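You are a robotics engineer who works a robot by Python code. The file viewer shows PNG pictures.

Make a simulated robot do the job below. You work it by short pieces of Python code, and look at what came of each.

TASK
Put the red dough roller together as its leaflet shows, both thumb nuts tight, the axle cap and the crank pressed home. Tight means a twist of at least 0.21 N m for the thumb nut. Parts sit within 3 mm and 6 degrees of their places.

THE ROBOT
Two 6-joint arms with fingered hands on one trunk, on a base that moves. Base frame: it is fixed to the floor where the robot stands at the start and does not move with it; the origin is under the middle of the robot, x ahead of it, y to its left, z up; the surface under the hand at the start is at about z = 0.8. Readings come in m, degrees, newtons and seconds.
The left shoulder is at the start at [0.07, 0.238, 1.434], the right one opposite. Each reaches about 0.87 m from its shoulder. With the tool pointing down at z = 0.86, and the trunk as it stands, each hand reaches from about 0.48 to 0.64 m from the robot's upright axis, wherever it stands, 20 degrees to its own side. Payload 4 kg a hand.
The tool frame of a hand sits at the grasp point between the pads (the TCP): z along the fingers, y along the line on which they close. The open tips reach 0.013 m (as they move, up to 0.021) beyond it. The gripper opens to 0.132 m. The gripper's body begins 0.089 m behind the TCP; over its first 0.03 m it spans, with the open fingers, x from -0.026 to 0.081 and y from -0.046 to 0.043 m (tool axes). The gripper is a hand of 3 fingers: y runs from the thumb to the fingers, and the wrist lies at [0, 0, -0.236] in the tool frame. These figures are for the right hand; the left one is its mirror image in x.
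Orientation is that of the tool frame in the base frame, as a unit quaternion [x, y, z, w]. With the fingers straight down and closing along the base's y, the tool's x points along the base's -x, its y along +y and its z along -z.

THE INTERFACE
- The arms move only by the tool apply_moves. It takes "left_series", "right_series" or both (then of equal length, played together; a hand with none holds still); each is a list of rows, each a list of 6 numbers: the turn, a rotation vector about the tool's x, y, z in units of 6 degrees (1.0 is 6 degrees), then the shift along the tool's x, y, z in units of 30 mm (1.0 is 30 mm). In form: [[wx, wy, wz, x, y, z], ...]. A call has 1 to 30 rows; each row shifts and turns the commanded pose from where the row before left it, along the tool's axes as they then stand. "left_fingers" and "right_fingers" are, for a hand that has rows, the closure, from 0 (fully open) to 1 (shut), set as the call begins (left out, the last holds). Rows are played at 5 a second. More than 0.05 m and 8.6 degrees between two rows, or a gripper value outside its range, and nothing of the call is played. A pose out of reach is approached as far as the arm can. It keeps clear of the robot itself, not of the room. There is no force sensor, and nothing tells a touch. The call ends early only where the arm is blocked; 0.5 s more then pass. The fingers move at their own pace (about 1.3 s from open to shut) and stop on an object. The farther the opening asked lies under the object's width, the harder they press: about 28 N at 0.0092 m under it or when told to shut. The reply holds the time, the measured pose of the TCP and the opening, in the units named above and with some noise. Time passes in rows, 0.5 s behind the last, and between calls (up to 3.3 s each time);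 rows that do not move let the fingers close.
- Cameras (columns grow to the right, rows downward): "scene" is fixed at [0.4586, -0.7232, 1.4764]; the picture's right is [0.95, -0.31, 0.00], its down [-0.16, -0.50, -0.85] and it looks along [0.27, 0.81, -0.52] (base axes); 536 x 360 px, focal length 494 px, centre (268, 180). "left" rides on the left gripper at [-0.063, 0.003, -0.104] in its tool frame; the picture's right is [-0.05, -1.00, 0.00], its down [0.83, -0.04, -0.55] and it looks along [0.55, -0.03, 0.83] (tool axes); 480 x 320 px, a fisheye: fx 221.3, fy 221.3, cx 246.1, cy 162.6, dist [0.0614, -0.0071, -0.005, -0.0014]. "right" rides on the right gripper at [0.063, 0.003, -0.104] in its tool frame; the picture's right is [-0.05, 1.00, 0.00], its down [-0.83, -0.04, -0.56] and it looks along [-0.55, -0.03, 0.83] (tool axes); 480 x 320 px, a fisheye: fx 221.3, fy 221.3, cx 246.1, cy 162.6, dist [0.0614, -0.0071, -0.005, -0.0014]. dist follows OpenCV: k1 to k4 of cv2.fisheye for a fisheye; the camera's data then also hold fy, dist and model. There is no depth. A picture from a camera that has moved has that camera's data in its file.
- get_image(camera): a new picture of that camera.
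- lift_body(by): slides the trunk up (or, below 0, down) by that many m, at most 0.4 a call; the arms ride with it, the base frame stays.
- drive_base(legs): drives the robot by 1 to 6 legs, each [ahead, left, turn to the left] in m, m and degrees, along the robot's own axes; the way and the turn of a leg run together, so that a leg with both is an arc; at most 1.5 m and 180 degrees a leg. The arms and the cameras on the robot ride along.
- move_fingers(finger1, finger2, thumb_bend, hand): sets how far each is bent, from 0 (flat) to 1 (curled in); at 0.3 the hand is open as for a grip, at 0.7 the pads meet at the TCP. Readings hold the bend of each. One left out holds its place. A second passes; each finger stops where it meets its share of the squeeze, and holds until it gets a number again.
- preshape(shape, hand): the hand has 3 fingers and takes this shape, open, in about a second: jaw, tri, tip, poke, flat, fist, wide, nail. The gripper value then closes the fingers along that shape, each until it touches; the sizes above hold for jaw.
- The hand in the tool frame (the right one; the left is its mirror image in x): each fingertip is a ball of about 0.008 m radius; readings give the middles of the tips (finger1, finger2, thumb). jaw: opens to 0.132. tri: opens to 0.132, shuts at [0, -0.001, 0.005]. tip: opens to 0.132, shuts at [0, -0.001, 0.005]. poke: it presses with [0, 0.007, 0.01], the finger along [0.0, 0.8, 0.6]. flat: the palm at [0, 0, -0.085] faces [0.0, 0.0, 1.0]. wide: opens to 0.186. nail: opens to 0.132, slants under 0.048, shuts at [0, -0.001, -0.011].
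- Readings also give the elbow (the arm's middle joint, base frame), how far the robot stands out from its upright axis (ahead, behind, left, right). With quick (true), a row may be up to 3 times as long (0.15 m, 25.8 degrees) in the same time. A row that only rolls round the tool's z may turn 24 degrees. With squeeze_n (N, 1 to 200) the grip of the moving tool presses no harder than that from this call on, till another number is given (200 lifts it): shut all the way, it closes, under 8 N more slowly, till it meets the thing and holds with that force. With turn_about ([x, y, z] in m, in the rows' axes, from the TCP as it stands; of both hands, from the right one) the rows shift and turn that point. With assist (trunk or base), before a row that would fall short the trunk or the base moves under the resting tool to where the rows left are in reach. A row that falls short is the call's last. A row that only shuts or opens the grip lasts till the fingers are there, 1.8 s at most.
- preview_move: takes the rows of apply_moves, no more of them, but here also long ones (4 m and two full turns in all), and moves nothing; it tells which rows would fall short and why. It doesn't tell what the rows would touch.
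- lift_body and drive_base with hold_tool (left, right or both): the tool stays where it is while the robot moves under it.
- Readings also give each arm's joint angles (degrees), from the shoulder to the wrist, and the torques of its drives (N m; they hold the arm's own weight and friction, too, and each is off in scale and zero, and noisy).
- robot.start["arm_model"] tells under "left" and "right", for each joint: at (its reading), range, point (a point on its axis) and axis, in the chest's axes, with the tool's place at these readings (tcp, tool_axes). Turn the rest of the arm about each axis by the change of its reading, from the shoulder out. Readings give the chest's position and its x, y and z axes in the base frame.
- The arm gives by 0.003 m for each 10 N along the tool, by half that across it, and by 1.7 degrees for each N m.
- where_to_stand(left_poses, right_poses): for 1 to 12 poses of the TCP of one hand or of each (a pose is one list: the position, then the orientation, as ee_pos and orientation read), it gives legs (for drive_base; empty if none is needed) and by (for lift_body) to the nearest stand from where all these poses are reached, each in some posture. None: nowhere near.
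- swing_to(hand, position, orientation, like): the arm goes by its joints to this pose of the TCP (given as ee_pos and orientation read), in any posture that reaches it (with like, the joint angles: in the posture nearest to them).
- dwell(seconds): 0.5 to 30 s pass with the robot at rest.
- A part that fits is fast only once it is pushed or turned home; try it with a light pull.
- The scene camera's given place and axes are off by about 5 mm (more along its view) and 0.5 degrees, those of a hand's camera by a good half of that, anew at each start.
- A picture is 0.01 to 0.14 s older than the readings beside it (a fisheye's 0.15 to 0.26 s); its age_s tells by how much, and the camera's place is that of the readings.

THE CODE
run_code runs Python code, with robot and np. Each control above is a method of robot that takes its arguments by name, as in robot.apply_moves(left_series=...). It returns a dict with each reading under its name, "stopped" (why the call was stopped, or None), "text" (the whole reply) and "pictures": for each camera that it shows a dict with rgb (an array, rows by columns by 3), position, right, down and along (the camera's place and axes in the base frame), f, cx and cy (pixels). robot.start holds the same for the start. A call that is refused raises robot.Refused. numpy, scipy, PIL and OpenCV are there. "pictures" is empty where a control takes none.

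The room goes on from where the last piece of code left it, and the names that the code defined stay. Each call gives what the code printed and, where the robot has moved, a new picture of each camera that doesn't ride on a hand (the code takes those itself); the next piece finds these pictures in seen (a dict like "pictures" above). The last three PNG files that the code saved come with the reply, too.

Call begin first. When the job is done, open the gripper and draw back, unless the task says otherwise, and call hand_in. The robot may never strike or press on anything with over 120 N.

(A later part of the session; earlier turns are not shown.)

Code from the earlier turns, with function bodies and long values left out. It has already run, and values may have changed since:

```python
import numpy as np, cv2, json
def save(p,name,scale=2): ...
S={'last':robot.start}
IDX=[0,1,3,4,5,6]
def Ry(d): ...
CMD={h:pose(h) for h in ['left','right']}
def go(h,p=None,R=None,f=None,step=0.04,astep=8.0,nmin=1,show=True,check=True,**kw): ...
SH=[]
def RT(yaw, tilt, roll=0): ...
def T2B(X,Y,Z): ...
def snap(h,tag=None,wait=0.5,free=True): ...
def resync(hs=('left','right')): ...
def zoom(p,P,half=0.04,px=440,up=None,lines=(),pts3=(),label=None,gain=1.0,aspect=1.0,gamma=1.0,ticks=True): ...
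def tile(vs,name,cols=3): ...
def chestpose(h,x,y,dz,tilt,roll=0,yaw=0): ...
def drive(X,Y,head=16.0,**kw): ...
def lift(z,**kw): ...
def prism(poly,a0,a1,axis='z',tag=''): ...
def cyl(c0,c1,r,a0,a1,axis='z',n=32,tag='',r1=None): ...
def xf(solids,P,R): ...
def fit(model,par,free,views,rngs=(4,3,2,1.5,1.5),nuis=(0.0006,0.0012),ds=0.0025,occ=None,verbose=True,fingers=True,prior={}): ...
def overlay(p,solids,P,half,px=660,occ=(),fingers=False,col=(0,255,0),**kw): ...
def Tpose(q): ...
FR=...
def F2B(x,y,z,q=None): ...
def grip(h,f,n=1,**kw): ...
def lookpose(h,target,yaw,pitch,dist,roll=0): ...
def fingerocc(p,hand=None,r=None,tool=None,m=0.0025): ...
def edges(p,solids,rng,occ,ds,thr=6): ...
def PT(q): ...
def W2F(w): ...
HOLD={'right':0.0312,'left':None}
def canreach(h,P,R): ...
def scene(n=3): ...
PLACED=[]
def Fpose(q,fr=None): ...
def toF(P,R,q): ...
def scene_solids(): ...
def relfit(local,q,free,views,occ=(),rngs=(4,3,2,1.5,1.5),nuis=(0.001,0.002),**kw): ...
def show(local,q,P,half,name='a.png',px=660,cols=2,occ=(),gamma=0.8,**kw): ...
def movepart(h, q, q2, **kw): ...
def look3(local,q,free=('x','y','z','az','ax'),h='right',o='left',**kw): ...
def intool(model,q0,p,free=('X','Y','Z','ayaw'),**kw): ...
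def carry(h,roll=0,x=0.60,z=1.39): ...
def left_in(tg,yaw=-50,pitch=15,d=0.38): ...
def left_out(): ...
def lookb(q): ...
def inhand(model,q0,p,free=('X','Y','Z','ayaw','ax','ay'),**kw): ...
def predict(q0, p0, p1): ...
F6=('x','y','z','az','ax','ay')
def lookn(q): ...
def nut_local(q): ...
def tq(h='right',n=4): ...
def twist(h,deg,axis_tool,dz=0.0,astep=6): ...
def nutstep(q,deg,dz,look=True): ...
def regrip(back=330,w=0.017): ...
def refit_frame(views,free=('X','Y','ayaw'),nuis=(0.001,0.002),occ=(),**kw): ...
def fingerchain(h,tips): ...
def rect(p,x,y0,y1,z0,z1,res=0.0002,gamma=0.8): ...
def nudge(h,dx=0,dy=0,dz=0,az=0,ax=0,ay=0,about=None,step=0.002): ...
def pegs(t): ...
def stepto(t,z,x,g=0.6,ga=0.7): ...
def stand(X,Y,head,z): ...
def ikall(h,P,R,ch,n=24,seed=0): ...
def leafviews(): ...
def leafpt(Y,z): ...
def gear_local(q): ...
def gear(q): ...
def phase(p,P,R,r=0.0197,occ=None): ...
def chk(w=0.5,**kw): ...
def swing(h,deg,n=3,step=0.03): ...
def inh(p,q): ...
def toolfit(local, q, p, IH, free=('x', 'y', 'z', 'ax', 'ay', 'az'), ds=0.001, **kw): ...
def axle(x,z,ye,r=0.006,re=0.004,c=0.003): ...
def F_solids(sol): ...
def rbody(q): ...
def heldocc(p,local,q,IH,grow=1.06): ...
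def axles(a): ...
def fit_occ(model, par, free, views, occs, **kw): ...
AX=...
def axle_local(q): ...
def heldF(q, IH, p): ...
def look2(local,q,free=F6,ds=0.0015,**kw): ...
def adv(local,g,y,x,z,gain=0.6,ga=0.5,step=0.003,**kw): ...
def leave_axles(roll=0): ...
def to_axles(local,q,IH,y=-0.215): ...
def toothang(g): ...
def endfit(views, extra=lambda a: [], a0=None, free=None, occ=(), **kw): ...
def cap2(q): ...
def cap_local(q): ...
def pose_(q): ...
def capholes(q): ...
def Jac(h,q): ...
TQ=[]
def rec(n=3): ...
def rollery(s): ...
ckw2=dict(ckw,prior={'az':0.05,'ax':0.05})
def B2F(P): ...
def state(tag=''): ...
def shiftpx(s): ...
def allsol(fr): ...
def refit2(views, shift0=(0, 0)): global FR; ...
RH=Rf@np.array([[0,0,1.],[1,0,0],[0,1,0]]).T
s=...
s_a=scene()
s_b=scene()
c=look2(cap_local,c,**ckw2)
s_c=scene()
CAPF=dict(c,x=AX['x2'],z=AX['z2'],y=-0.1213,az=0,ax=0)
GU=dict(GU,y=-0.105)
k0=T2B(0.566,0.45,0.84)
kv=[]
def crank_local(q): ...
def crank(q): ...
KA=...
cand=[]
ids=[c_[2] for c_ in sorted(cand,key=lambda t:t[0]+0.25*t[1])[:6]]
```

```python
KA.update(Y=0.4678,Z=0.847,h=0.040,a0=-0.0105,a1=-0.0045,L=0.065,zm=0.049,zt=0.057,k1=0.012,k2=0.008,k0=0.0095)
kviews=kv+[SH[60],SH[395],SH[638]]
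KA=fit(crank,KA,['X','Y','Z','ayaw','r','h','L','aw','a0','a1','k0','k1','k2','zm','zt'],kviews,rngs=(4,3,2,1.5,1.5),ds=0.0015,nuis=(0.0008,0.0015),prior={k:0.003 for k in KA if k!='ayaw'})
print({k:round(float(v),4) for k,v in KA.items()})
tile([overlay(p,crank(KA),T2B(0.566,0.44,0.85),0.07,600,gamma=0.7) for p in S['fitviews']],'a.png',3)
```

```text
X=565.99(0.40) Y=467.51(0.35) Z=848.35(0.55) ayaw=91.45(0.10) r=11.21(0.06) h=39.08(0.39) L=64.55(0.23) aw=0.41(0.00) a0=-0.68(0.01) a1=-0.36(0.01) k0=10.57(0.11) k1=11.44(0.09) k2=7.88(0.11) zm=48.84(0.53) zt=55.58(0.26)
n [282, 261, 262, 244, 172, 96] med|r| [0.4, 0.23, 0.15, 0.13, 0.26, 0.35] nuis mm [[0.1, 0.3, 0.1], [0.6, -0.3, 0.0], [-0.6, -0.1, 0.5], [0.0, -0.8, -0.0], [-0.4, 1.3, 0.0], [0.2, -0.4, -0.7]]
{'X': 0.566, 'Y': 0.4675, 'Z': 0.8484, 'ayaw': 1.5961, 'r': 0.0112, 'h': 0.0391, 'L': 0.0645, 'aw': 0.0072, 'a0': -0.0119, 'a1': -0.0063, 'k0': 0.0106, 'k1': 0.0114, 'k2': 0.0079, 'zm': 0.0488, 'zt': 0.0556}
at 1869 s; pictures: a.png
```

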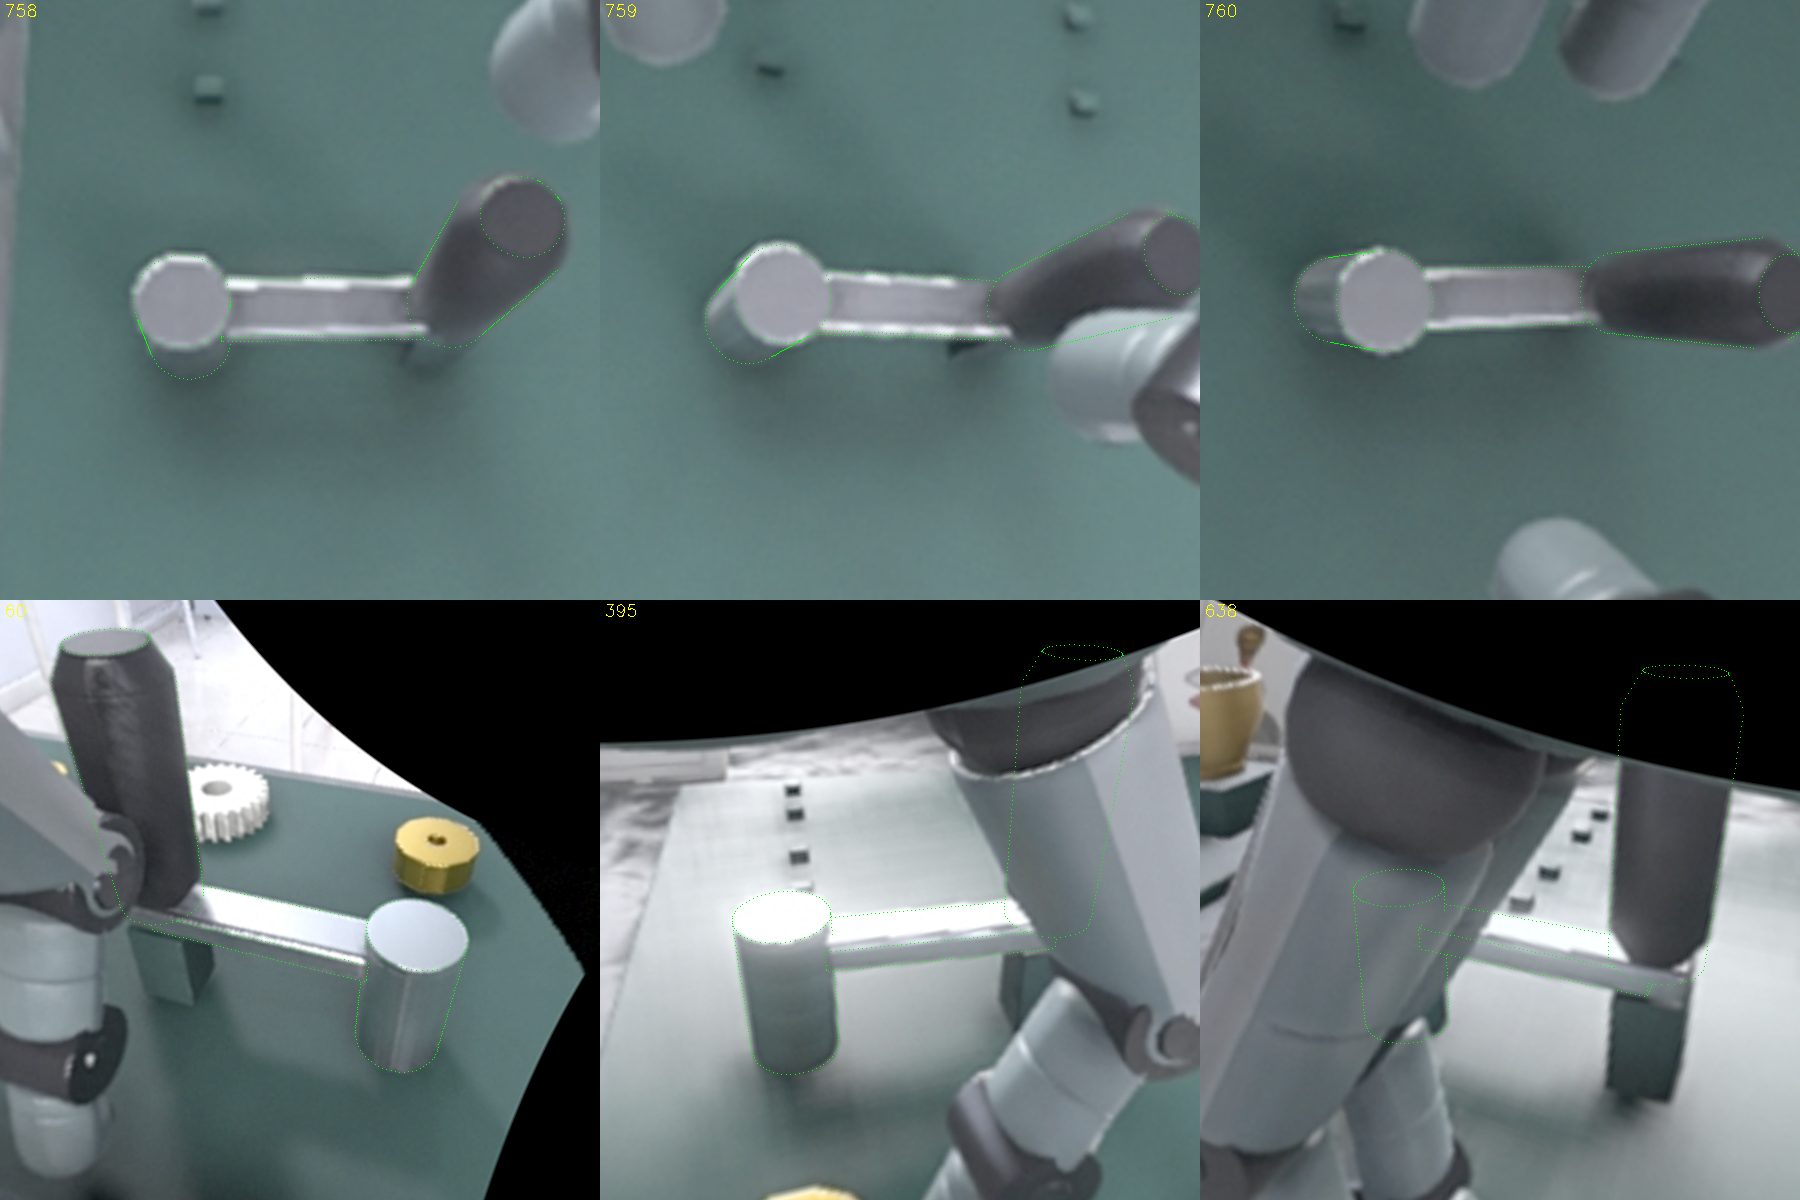

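```python
KA['h']=0.040
Rg=RT(15+np.degrees(KA['ayaw'])-90,0,90); Pg=PT(KA)+Rg@np.array([0,-0.0025,0])
go('right',Pg+[0,0,0.03],Rg,f=W2F(0.048),step=0.012); p=snap('right'); q=inhand(crank,KA,p,free=('X','Y','ayaw'),ds=0.0015)
Pg=PT(q)+Rg@np.array([0,-0.0025,0])
go('right',Pg+[0,0,0.0],Rg,step=0.008); p=snap('right'); q=inhand(crank,q,p,free=('X','Y','ayaw'),ds=0.0015); pa=p
Pg=PT(q)+Rg@np.array([0,-0.0025,0])
go('right',Pg+[0,0,-0.0175],Rg,step=0.005); p=snap('right'); q=inhand(crank,q,p,free=('X','Y','ayaw'),ds=0.0015)
tile([overlay(v,crank(q),PT(q)+Rg@np.array([-0.02,0,0]),0.06,660,gamma=0.7) for v in (pa,p)],'a.png',2)
```

```text
right t=1870.9 pos [0.4265 0.5961 0.8778] err mm [ 3.2 -1.3 -0.6] rot err [-0.07 -0.09 -0.35] w 0.0481 q [27.2, -1.4, 0.0, 72.8, -1.4, -100.0, -0.1]
in tool [ 0.7  3.  29.4] angles [91.51  0.    0.  ] w 0.0481 [[0.0124, 0.0326, 0.005], [-0.0123, 0.0326, 0.0052], [-0.0002, -0.0326, 0.0044]]
right t=1872.5 pos [0.4259 0.597  0.848 ] err mm [ 1.5 -0.5 -0.4] rot err [-0.07 -0.09 -0.35] w 0.0481 q [27.3, -1.4, 0.0, 67.2, -1.3, -94.5, 0.1]
in tool [ 0.2  1.3 -0.3] angles [91.58  0.    0.  ] w 0.0481 [[0.0124, 0.0326, 0.005], [-0.0123, 0.0326, 0.0052], [-0.0002, -0.0326, 0.0044]]
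right t=1874.2 pos [0.4253 0.5975 0.8319] err mm [1.7 0.3 1. ] rot err [-0.09  0.07  0.22] w 0.0481 q [27.3, -1.3, 0.0, 64.2, -1.3, -91.5, -0.4]
in tool [ -0.    2.  -16.7] angles [91.55  0.    0.  ] w 0.0481 [[0.0124, 0.0326, 0.005], [-0.0123, 0.0326, 0.0052], [-0.0002, -0.0326, 0.0044]]
at 1875 s; pictures: scene, a.png
```

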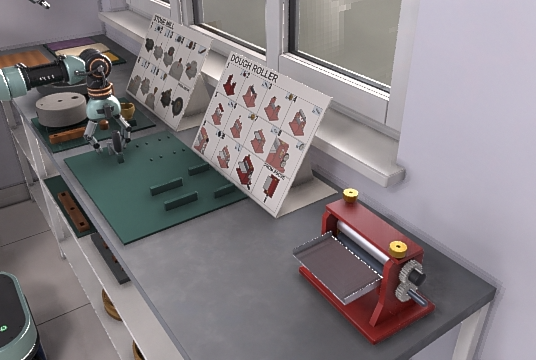

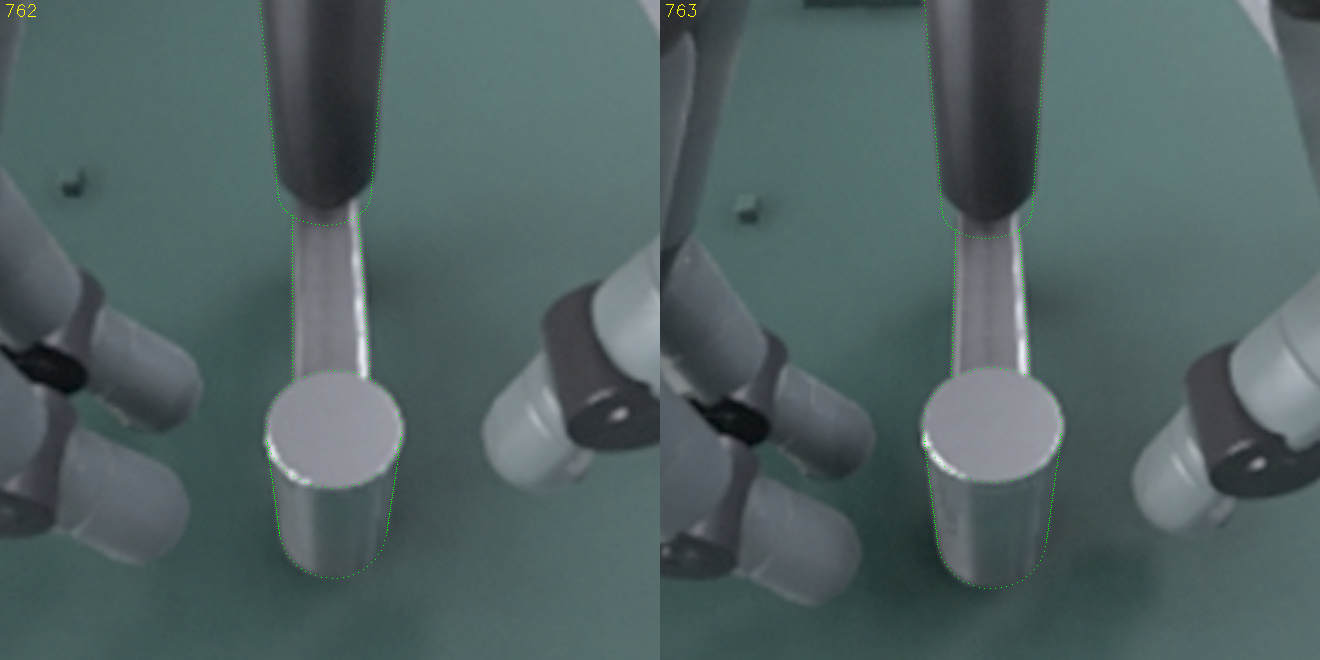

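```python
grip('right',W2F(0.024),3)
r=grip('right',W2F(0.005),6); print(r['right_gripper_width'],r['right_fingertips'])
p1=snap('right',free=False); q1=inhand(crank,q,p1,ds=0.0015,rngs=(5,4,3,2,1.5,1.5))
resync(['right']); Pc,Rc=CMD['right']; go('right',Pc+[0,0,0.006],step=0.003)
ps=[p1]; qs=[q1]; MODEL=crank
for i in range(4): chk(1.5)
tile([overlay(ps[i],crank(qs[i]),PT(qs[i])+Rg@np.array([-0.02,0,0]),0.06,660,gamma=0.7) for i in (0,-1)],'a.png',2)
```

```text
0.0135 [[0.0125, 0.0129, 0.0048], [-0.0128, 0.0129, 0.0051], [0.0, -0.0137, 0.0035]]
in tool [  0.    3.4 -17.8] angles [91.36  2.22 -0.15] w 0.0135 [[0.0125, 0.0129, 0.0048], [-0.0128, 0.0129, 0.0051], [0.0, -0.0137, 0.0035]]
right t=1879.5 pos [0.4234 0.5955 0.8363] err mm [-1.5 -1.8 -1.6] rot err [ 0.16  0.02 -0.  ] w 0.0135 q [27.1, -1.2, 0.0, 65.4, -1.1, -92.6, -0.5]
in tool [ -1.9   3.6 -16.9] angles [91.36  2.79 -0.34] w 0.0135 [[0.0125, 0.0129, 0.0048], [-0.0118, 0.0141, 0.005], [0.0, -0.0137, 0.0035]]
   T [0.5675 0.4641 0.8528]
in tool [ -1.9   3.6 -16.8] angles [91.36  2.82 -0.34] w 0.0135 [[0.0125, 0.0129, 0.0048], [-0.0118, 0.0141, 0.005], [0.0, -0.0137, 0.0035]]
   T [0.5675 0.464  0.8526]
in tool [ -1.9   3.6 -16.8] angles [91.35  2.87 -0.4 ] w 0.0135 [[0.0125, 0.0129, 0.0048], [-0.0118, 0.0141, 0.005], [0.0, -0.0137, 0.0035]]
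   T [0.5675 0.464  0.8526]
in tool [ -1.8   3.4 -16.8] angles [91.3   2.54 -0.83] w 0.0134 [[0.0123, 0.0137, 0.0038], [-0.0118, 0.0141, 0.005], [0.0, -0.0137, 0.0035]]
   T [0.5673 0.4641 0.8527]
at 1885 s; pictures: scene, a.png
```

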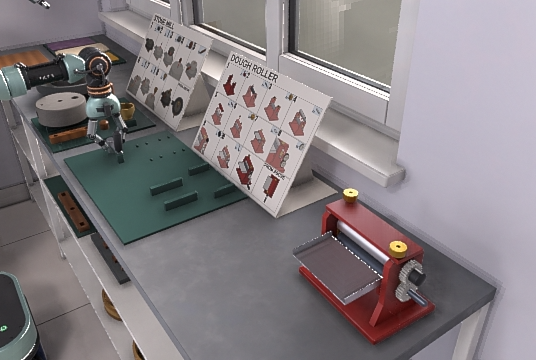

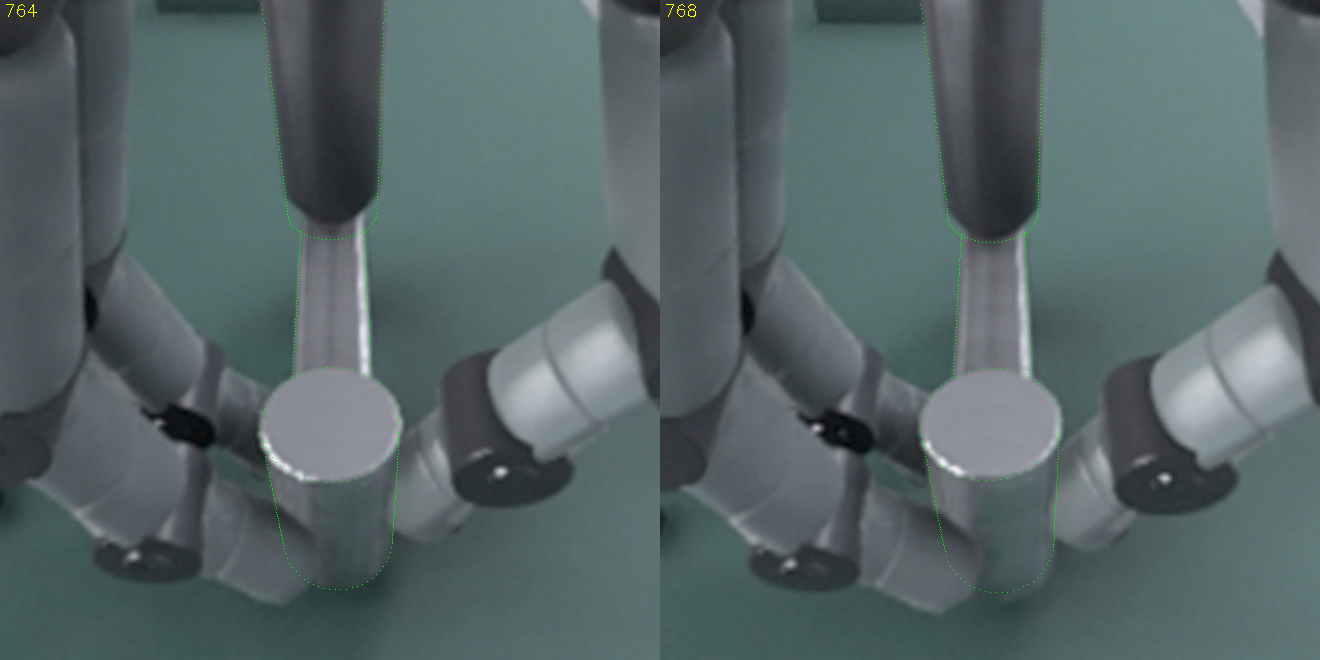

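```python
def crank_local(q):
    L=q['L']
    return [cyl(0,0,q['r'],-q['h'],0,n=32),prism([(-L,-q['aw']),(-0.009,-q['aw']),(-0.009,q['aw']),(-L,q['aw'])],q['a0'],q['a1']),
            cyl(-L,0,q['kb'],q['a1'],q['zb'],n=24,r1=q['k0'],tag='no1'),cyl(-L,0,q['k0'],q['zb'],q['zm'],n=24,r1=q['k1'],tag='no0no1'),cyl(-L,0,q['k1'],q['zm'],q['zt'],n=24,r1=q['k2'],tag='no0')]
KA.update(kb=0.006,zb=0.001)
KA=fit(crank,KA,['X','Y','Z','ayaw','r','h','L','a1','kb','zb','k0','k1','k2','zm','zt'],kviews+[pa,SH[763]],rngs=(3,2,1.5,1.5),ds=0.0015,nuis=(0.0008,0.0015),prior={k:0.003 for k in KA if k!='ayaw'})
def kfit(p,IH,tries=(0,-3,3),**kw):
    best=None
    import io,contextlib
    P,R=p['tool']; g_=np.array([0,0.003,0.0045])
    for t in tries:
        D=Ry(t); I0=(g_+D@(IH[0]-g_),D@IH[1])
        buf=io.StringIO()
        with contextlib.redirect_stdout(buf): I=toolfit(crank_local,KA,p,I0,ds=0.0015,rngs=(4,3,2,1.5,1.5),**kw)
        sol=xf(crank_local(KA),P+R@I[0],R@I[1]); ia,ib,tt_,e,nr,w=edges(p,sol,1.0,fingerocc(p),0.0015); sc=w.sum()
        if best is None or sc>best[0]: best=(sc,I,buf.getvalue())
    I=best[1]; print(best[2].strip(),'spin %.1f'%np.degrees(np.arctan2(I[1][1,0],I[1][0,0]))); return I
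IH0=inh(SH[763],dict(KA)); I0=kfit(SH[763],IH0); I1=kfit(ps[0],I0); I2=kfit(ps[-1],I1,tries=(0,-3,3,-6,6))
Pc,Rc=CMD['right']; go('right',Pc+[0,0,0.004],step=0.002); p=snap('right',wait=2); I3=kfit(p,I2)
def kov(p,I,half=0.07,px=600):
    P,R=p['tool']; return overlay(p,xf(crank_local(KA),P+R@I[0],R@I[1]),P+R@np.array([-0.025,0,-0.025]),half,px,gamma=0.7)
tile([kov(ps[0],I1),kov(ps[-1],I2),kov(p,I3)],'a.png',3)
```

```text
X=566.13(0.32) Y=467.37(0.31) Z=848.08(0.44) ayaw=91.50(0.07) r=11.26(0.05) h=39.23(0.33) L=64.63(0.19) a1=-0.37(0.01) kb=5.50(0.22) zb=0.86(0.36) k0=10.79(0.08) k1=11.38(0.07) k2=7.96(0.10) zm=48.82(0.52) zt=55.66(0.22)
n [268, 252, 247, 245, 174, 103, 266, 228] med|r| [0.37, 0.23, 0.13, 0.12, 0.27, 0.22, 0.18, 0.21] nuis mm [[0.2, 0.2, -0.0], [0.7, -0.3, 0.1], [-0.4, -0.1, 0.5], [0.4, -0.8, -0.1], [-0.5, 1.1, -0.0], [0.2, -0.7, -0.7], [-0.2, 0.3, 0.3], [-0.3, 0.3, -0.1]]
in tool [  0.    2.  -16.8] axis tilt (x,y) deg [ 0.51 -0.1 ] w 0.0481 [[0.0124, 0.0326, 0.005], [-0.0123, 0.0326, 0.0052], [-0.0002, -0.0326, 0.0044]] spin 0.2
in tool [ -0.1   3.4 -17.7] axis tilt (x,y) deg [ 0.51 -2.09] w 0.0135 [[0.0125, 0.0129, 0.0048], [-0.0128, 0.0129, 0.0051], [0.0, -0.0137, 0.0035]] spin 0.3
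in tool [ -1.4   3.4 -17.6] axis tilt (x,y) deg [ 4.59 -2.44] w 0.0134 [[0.0123, 0.0137, 0.0038], [-0.0118, 0.0141, 0.005], [0.0, -0.0137, 0.0035]] spin 0.4
right t=1886.6 pos [0.4229 0.596  0.8409] err mm [-1.4 -0.4  0.3] rot err [0.09 0.   0.06] w 0.0134 q [27.1, -1.3, 0.0, 66.3, -1.2, -93.4, -0.4]
in tool [ -1.3   3.3 -17.9] axis tilt (x,y) deg [ 4.91 -2.46] w 0.0134 [[0.0123, 0.0137, 0.0038], [-0.0118, 0.0141, 0.005], [0.0, -0.0137, 0.0035]] spin 0.4
at 1889 s; pictures: scene, a.png
```

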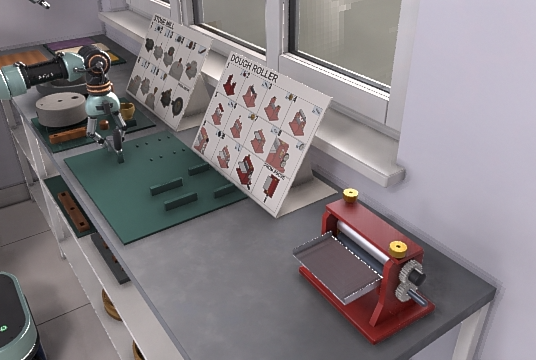

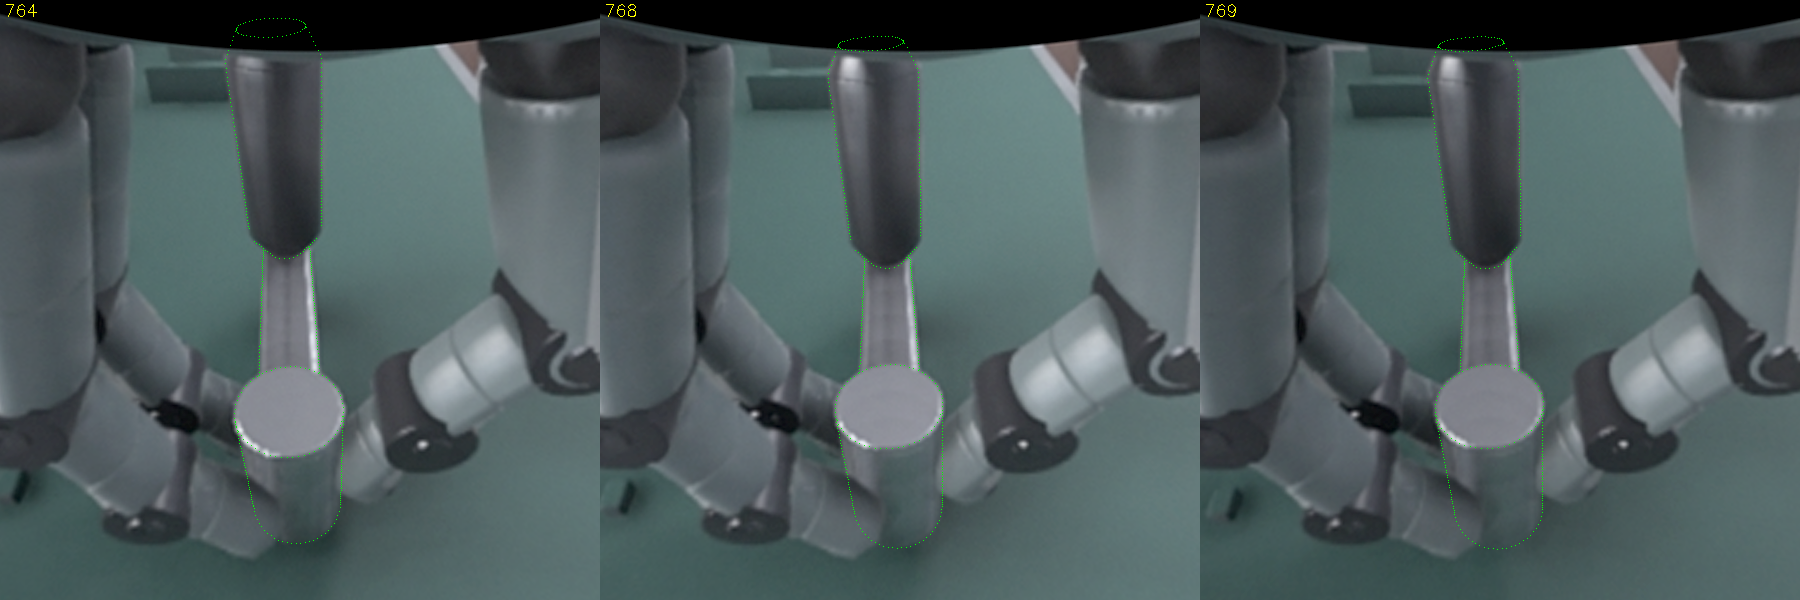

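```python
HOLD['right']=0.0132
p=snap('right',wait=4); IH=kfit(p,I3,tries=(0,))
Pc,Rc=CMD['right']; go('right',Pc+[0,0,0.05],step=0.008); p=snap('right',wait=1); IH=kfit(p,IH,tries=(0,-2))
lift(1.39); drive(-0.01,0.3,16); p=snap('right'); IH=kfit(p,IH,tries=(0,-2))
drive(-0.025,-0.15,16); p=snap('right'); IH=kfit(p,IH,tries=(0,-2))
go('left',*chestpose('left',0.58,0.32,-0.08,60),show=False)
go('right',*chestpose('right',0.58,-0.26,-0.44,0,90),step=0.012,show=False)
swing('right',90,n=4,step=0.02)
p=snap('right'); IH=kfit(p,IH,tries=(0,-3,3,6))
tile([kov(p,IH,px=660)],'a.png',1)
```

```text
in tool [ -1.3   3.1 -17.7] axis tilt (x,y) deg [ 4.23 -2.14] w 0.0136 [[0.0123, 0.0137, 0.0038], [-0.012, 0.0132, 0.0049], [0.0, -0.0137, 0.0035]] spin 0.4
right t=1894.6 pos [0.4225 0.5978 0.8913] err mm [-1.2  1.1  0.4] rot err [ 0.1  -0.02  0.01] w 0.0136 q [27.4, -1.5, 0.0, 74.9, -1.4, -102.3, -0.6]
in tool [ -1.4   3.1 -17.6] axis tilt (x,y) deg [ 4.2  -1.87] w 0.0136 [[0.0123, 0.0137, 0.0038], [-0.012, 0.0132, 0.0049], [0.0, -0.0137, 0.0035]] spin 0.3
[] [-0.1743, 0.6649, 1.3872]
[]
base T [-0.0083  0.2904  0.    ] 16.6 stands [0.617, 0.271, 0.388, 0.295] t 1899.6
in tool [ -1.3   3.2 -17.4] axis tilt (x,y) deg [ 4.12 -1.73] w 0.0136 [[0.0123, 0.0137, 0.0038], [-0.012, 0.0132, 0.0049], [0.0, -0.0137, 0.0035]] spin 0.5
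[]
base T [-0.0265 -0.1507  0.    ] 16.1 stands [0.616, 0.27, 0.388, 0.295] t 1903.3
in tool [ -0.9   3.2 -17.9] axis tilt (x,y) deg [ 3.9  -1.21] w 0.0136 [[0.0123, 0.0137, 0.0038], [-0.012, 0.0132, 0.0049], [0.0, -0.0137, 0.0035]] spin 0.7
right t=1912.8 pos [ 0.577  -0.0133  1.1828] err mm [-0.3  1.3  0.5] rot err [-0.32 -0.16 -0.  ] w 0.0139 q [32.2, 2.6, 0.0, 73.0, 92.2, -90.8, 15.0]
in tool [ -1.4   3.  -16.9] axis tilt (x,y) deg [ 1.96 -1.83] w 0.0139 [[0.0124, 0.0117, 0.0041], [-0.012, 0.0132, 0.0049], [0.0, -0.0137, 0.0035]] spin 1.1
at 1913 s; pictures: scene, a.png
```

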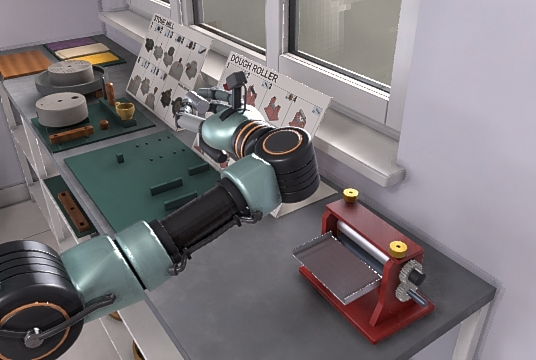

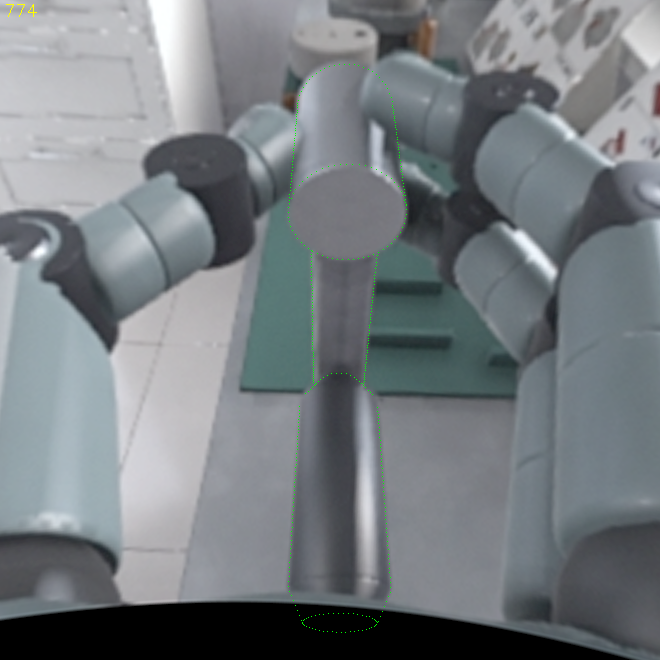

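```python
P,R=p['tool']; Pk=P+R@np.array([0,0.003,0.022]); lv=[]
for yaw,pitch,d,roll in ((-74,5,0.21,0),(-45,12,0.22,0)):
    go('left',*lookpose('left',Pk,yaw,pitch,d,roll),step=0.03,show=False); lv.append(snap('left'))
go('left',*lookpose('left',Pk,-74,35,0.33,0),show=False); go('left',*chestpose('left',0.58,0.32,-0.08,60),show=False)
sol=xf(crank_local(KA),P+R@IH[0],R@IH[1])
tile([zoom(lv[0],Pk,0.025,600,gamma=0.6),overlay(lv[1],sol,Pk+[0,0,-0.03],0.06,600,gamma=0.6)],'a.png',2)
drive(-0.03,-0.44,16); drive(0.15,-0.44,16)
Pc,Rc=CMD['right']; go('right',F2B(-0.01,-0.225,Pc[2]-0.02),RH,step=0.02)
lift(1.15)
p=snap('right'); IH=kfit(p,IH,tries=(0,-2,2))
```

```text
[]
base T [-0.0329 -0.4396  0.    ] 16.5 stands [0.637, 0.271, 0.518, 0.301] t 1926.6
[]
base T [ 0.1522 -0.4431  0.    ] 16.3 stands [0.637, 0.265, 0.52, 0.299] t 1928.9
right t=1930.8 pos [ 0.892  -0.3391  1.1633] err mm [ 0.7 -0.2 -0.1] rot err [-0.12 -0.42 -0.  ] w 0.0136 q [40.4, 13.8, 0.0, 53.5, 100.8, -96.1, 4.2]
[] [0.2639, -0.3863, 1.1522]
in tool [ -0.9   3.  -17.8] axis tilt (x,y) deg [ 3.36 -1.79] w 0.0129 [[0.0118, 0.012, 0.0044], [-0.012, 0.0132, 0.0049], [0.0, -0.0137, 0.0035]] spin 0.8
at 1935 s; pictures: scene, a.png
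```

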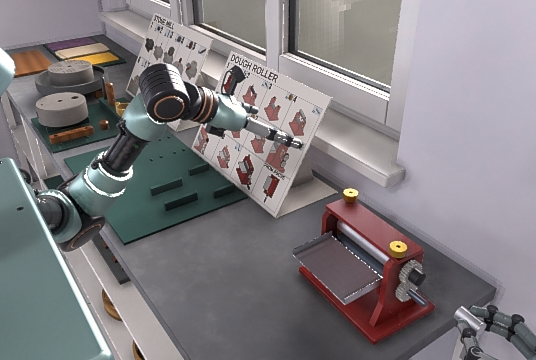

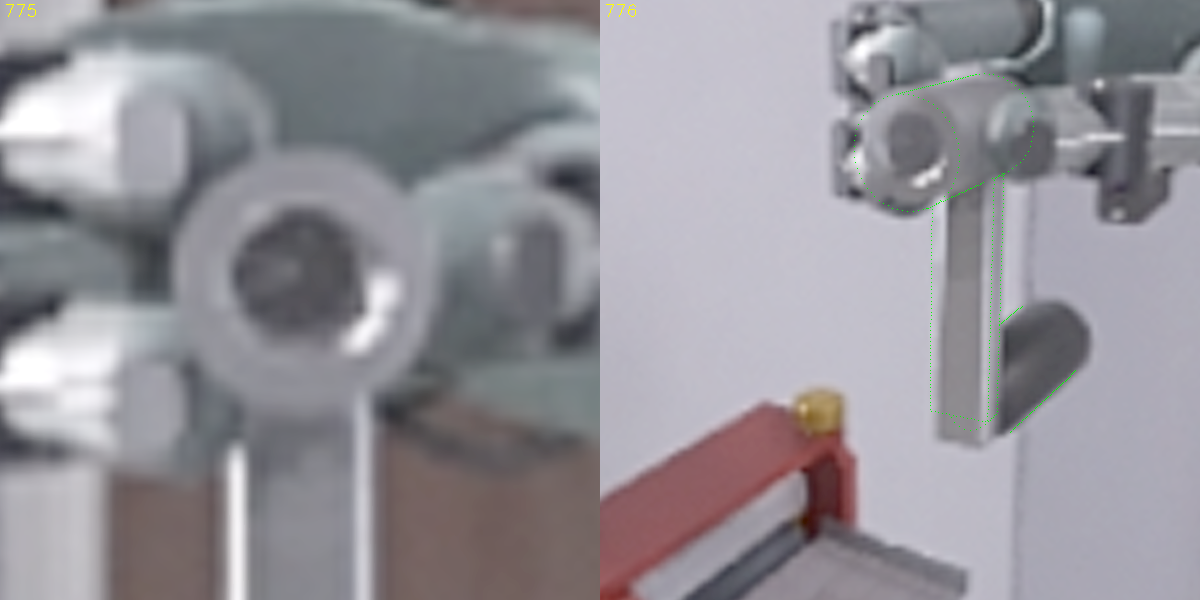

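```python
def armang(k):
    R=Tpose(FR)[1].T@Fpose(k)[1]; d=R[:,0]; return np.degrees(np.arctan2(d[0],d[2]))
k=heldF(KA,IH,p); kkw=dict(free=F6,rngs=(3,2,1.5,1.5),ds=0.0015)
k=look2(crank_local,k,**kkw); print(armang(k))
k=movepart('right',k,dict(k,x=AX['x1'],z=AX['z1']+0.001,y=-0.205,az=0,ax=0,ay=k['ay']-np.radians(armang(k))),step=0.01); k=look2(crank_local,k,**kkw); print(armang(k))
k=adv(crank_local,k,-0.1885,AX['x1'],AX['z1'],gain=0.9,ga=0.8,step=0.005,**kkw)
show(crank_local,k,F2B(0,-0.16,0.87),0.07,occ=S['fo'],gamma=0.7)
```

```text
w 0.0129 lag mm (frame) [ 0.3  0.6 -0.2]
x=-6.28(0.17) y=-242.12(0.25) z=925.99(0.27) az=1.81(0.20) ax=3.04(0.28) ay=0.21(0.14)
n [1742, 3124] med|r| [0.35, 0.28] nuis mm [[0.2, -0.2, -0.5], [-0.6, -1.1, 1.4]]
0.9164737234953749
right t=1936.8 pos [ 0.8875 -0.3005  0.888 ] err mm [-1.5  0.9  0.1] rot err [0.15 0.37 0.15] w 0.0134 q [39.5, 9.3, 0.0, 50.8, 94.4, -92.1, -0.5]
w 0.0134 lag mm (frame) [-1.6  1.4 -0.5]
x=-1.06(0.15) y=-203.68(0.27) z=886.21(0.27) az=0.32(0.20) ax=0.10(0.30) ay=-0.65(0.14)
n [1819, 3131] med|r| [0.41, 0.29] nuis mm [[1.6, 0.6, -0.6], [-0.5, -1.1, 1.3]]
-0.03938859142039402
w 0.0134 lag mm (frame) [-0.2 -0.6 -0.2]
x=-0.21(0.14) y=-190.15(0.26) z=886.13(0.25) az=0.29(0.18) ax=-0.19(0.28) ay=-0.77(0.13)
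n [1720, 3098] med|r| [0.35, 0.29] nuis mm [[0.5, 0.9, -0.7], [-0.5, -1.1, 1.3]]
at 1940 s; pictures: scene, a.png
```

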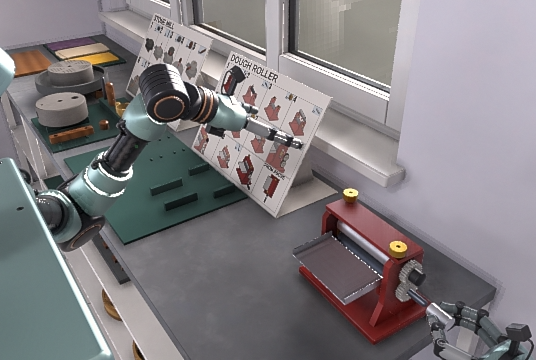

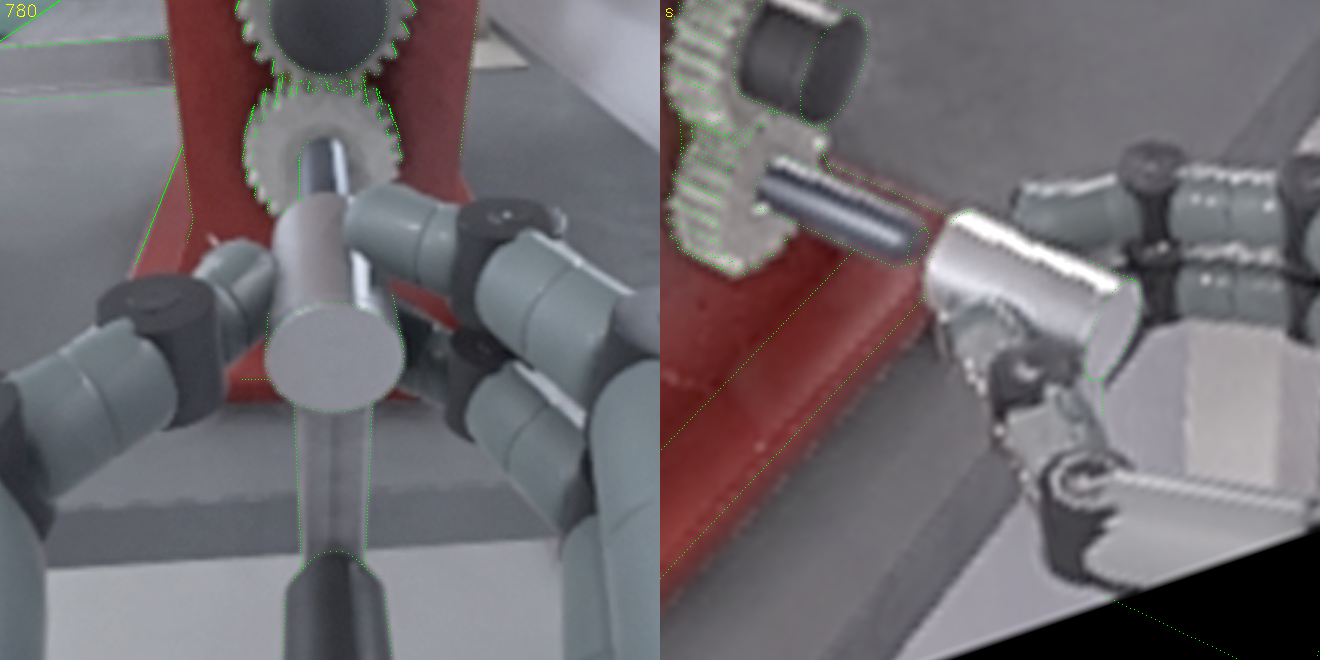

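```python
TQ.clear(); rec(3)
for y in (-0.185,-0.181,-0.177,-0.171,-0.164,-0.157,-0.151,-0.1475):
    k=adv(crank_local,k,y,AX['x1'],AX['z1'],ga=0.4,step=0.002,**kkw); F=rec(2)
    if k['y']<y-0.002 or F>3.5 or max(abs(k['az']),abs(k['ax']))>np.radians(2.5): print('STOP'); break
print(armang(k)); show(crank_local,k,F2B(0,-0.135,0.875),0.07,occ=S['fo'],gamma=0.7)
```

```text
dtau [0. 0. 0. 0. 0. 0.] Fy -0.0 N
w 0.0132 lag mm (frame) [-0.3 -1.3 -1.1]
x=-0.38(0.13) y=-185.01(0.26) z=884.92(0.26) az=-0.04(0.18) ax=0.18(0.28) ay=-0.71(0.14)
n [1664, 3070] med|r| [0.38, 0.28] nuis mm [[0.5, 1.5, -0.5], [-0.4, -1.0, 1.3]]
   dtau [-0.33  0.03  0.17 -0.02 -0.01 -0.02] Fy -0.1 N
w 0.0132 lag mm (frame) [-1.6  0.9 -0.7]
x=-0.74(0.13) y=-180.73(0.26) z=886.42(0.25) az=-0.13(0.19) ax=0.28(0.30) ay=-0.77(0.14)
n [1673, 3050] med|r| [0.36, 0.28] nuis mm [[1.6, 0.2, -0.4], [-0.3, -0.9, 1.3]]
   dtau [-0.36 -0.2   0.13 -0.03 -0.01 -0.03] Fy 0.4 N
w 0.0132 lag mm (frame) [ 0.   1.  -0.7]
x=0.19(0.13) y=-175.94(0.25) z=885.52(0.24) az=0.01(0.19) ax=-0.01(0.29) ay=-0.71(0.13)
n [1569, 3056] med|r| [0.36, 0.29] nuis mm [[0.6, 1.0, -1.2], [-0.5, -1.0, 1.5]]
   dtau [ 0.13 -0.34  0.26  0.06  0.11 -0.  ] Fy 0.6 N
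w 0.0132 lag mm (frame) [-0.8 -0.1 -2.2]
x=-0.58(0.12) y=-172.37(0.25) z=885.05(0.24) az=-0.17(0.18) ax=0.51(0.28) ay=-0.67(0.13)
n [1579, 3034] med|r| [0.37, 0.29] nuis mm [[1.3, 0.8, -0.1], [-0.3, -1.0, 1.6]]
   dtau [-0.41 -0.69  0.32 -0.05 -0.14 -0.  ] Fy 1.3 N
w 0.0132 lag mm (frame) [-0.6 -0.7 -2.1]
x=-0.56(0.12) y=-164.16(0.26) z=885.01(0.23) az=-0.02(0.19) ax=0.47(0.28) ay=-0.23(0.14)
n [1492, 3008] med|r| [0.36, 0.29] nuis mm [[1.1, 1.1, -0.4], [-0.3, -1.1, 1.9]]
   dtau [-1.15 -1.25 -0.03 -0.18 -0.52  0.  ] Fy 2.3 N
w 0.0132 lag mm (frame) [-0.6 -0.3 -2. ]
x=-0.25(0.12) y=-156.51(0.25) z=885.99(0.22) az=0.26(0.19) ax=-0.36(0.28) ay=-0.10(0.14)
n [1461, 2993] med|r| [0.41, 0.29] nuis mm [[1.2, 1.3, -0.3], [-0.2, -1.0, 1.8]]
   dtau [ 0.64 -1.18  0.6   0.35 -0.12 -0.02] Fy 2.1 N
w 0.0132 lag mm (frame) [-0.8 -1.  -2.4]
x=-0.22(0.11) y=-151.82(0.25) z=885.94(0.22) az=0.25(0.19) ax=-0.38(0.27) ay=0.01(0.14)
n [1456, 2965] med|r| [0.42, 0.29] nuis mm [[1.5, 1.4, 0.2], [-0.3, -1.0, 1.7]]
   dtau [ 0.47 -2.47  0.84  0.58 -0.51 -0.02] Fy 4.5 N
STOP
0.6117422043988013
at 1958 s; pictures: scene, a.png
```

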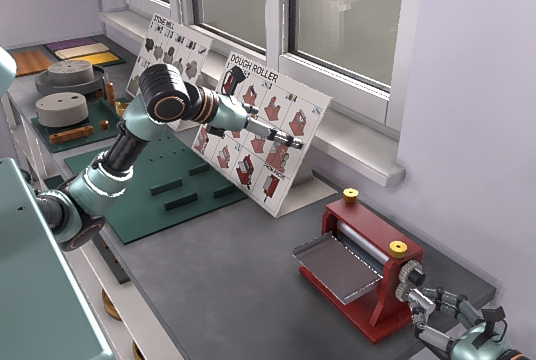

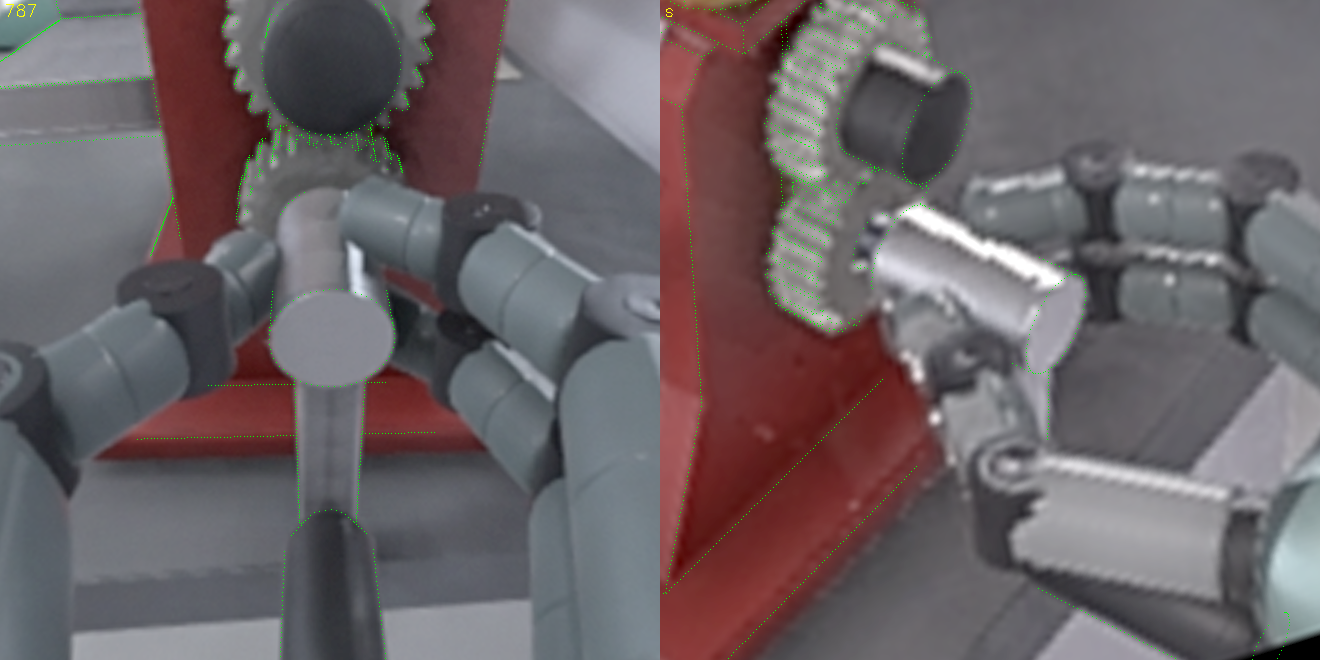

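```python
def wrench():
    t,q=TQ[-1]; d=(t-TQ[0][0])[IDX]; J=Jac('right',q); Jf=J[:3].T@Tpose(FR)[1]
    w=np.array([1,1,1.5,3,3,0.]); F=np.linalg.lstsq(Jf*w[:,None],d*w,rcond=None)[0]; print('   F (frame) N',np.round(F,1)); return F
Fv=wrench()
for i in range(6):
    nudge('right',dx=float(np.clip(-0.25*Fv[0],-0.7,0.7)),dz=float(np.clip(-0.25*Fv[2],-0.8,0.8)),dy=1.5 if i else 0.0,step=0.0015)
    k=look2(crank_local,dict(k,y=k['y']+(0.001 if i else 0)),**kkw); F=rec(2); Fv=wrench()
    if F>7: break
show(crank_local,k,F2B(0,-0.125,0.885),0.05,occ=S['fo'],gamma=0.7)
```

```text
F (frame) N [-2.2  3.3  2.2]
w 0.0132 lag mm (frame) [-1.3 -0.5 -2. ]
x=-0.33(0.12) y=-151.42(0.25) z=885.30(0.22) az=0.19(0.19) ax=0.19(0.28) ay=-0.01(0.14)
n [1435, 2974] med|r| [0.41, 0.28] nuis mm [[1.4, 1.1, 0.1], [-0.2, -1.0, 1.8]]
   dtau [-0.25 -1.34  0.35 -0.01 -0.2  -0.04] Fy 2.4 N
   F (frame) N [-0.8  2.2  0.1]
w 0.0133 lag mm (frame) [-1.2 -1.7 -1.2]
x=0.20(0.11) y=-150.21(0.26) z=885.53(0.22) az=0.46(0.19) ax=0.08(0.28) ay=0.03(0.14)
n [1417, 2959] med|r| [0.42, 0.29] nuis mm [[1.4, 1.9, -0.5], [-0.3, -1.0, 1.8]]
   dtau [ 0.06 -1.14  0.5   0.25  0.01 -0.02] Fy 2.1 N
   F (frame) N [-0.1  1.8  0.8]
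w 0.0133 lag mm (frame) [-1.3 -1.4 -1.2]
x=-0.13(0.11) y=-148.25(0.25) z=885.08(0.22) az=0.33(0.19) ax=0.70(0.26) ay=-0.04(0.14)
n [1407, 2956] med|r| [0.4, 0.29] nuis mm [[1.1, 2.1, -0.5], [-0.2, -1.0, 1.7]]
   dtau [-0.37 -1.14  0.15 -0.07 -0.11  0.01] Fy 2.1 N
   F (frame) N [-0.4  2.  -0.3]
w 0.0133 lag mm (frame) [-1.4  0.6 -1. ]
x=0.07(0.11) y=-145.49(0.25) z=885.03(0.22) az=0.54(0.19) ax=0.03(0.27) ay=0.08(0.14)
n [1400, 2950] med|r| [0.42, 0.29] nuis mm [[1.4, 1.3, -0.9], [-0.4, -1.0, 1.9]]
   dtau [-0.81 -0.9  -0.02 -0.32  0.01 -0.02] Fy 1.6 N
   F (frame) N [ 0.1  2.  -1.2]
w 0.0133 lag mm (frame) [-1.1 -0.  -0.6]
x=0.24(0.11) y=-144.67(0.26) z=885.43(0.22) az=0.49(0.19) ax=0.16(0.28) ay=0.19(0.15)
n [1363, 2956] med|r| [0.43, 0.29] nuis mm [[1.3, 1.4, -1.3], [-0.4, -0.9, 1.8]]
   dtau [ 0.58 -1.74  0.61  0.34  0.01 -0.02] Fy 3.2 N
   F (frame) N [-0.   2.8  1.3]
w 0.0133 lag mm (frame) [-0.8 -1.3 -0.1]
x=0.38(0.11) y=-144.60(0.25) z=885.76(0.21) az=0.62(0.19) ax=-0.19(0.26) ay=0.32(0.14)
n [1377, 2964] med|r| [0.42, 0.29] nuis mm [[1.3, 1.3, -1.2], [-0.5, -0.9, 1.8]]
   dtau [ 0.83 -2.55  0.95  0.51  0.21 -0.04] Fy 4.6 N
   F (frame) N [0.8 4.3 1.8]
at 1971 s; pictures: scene, a.png
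```

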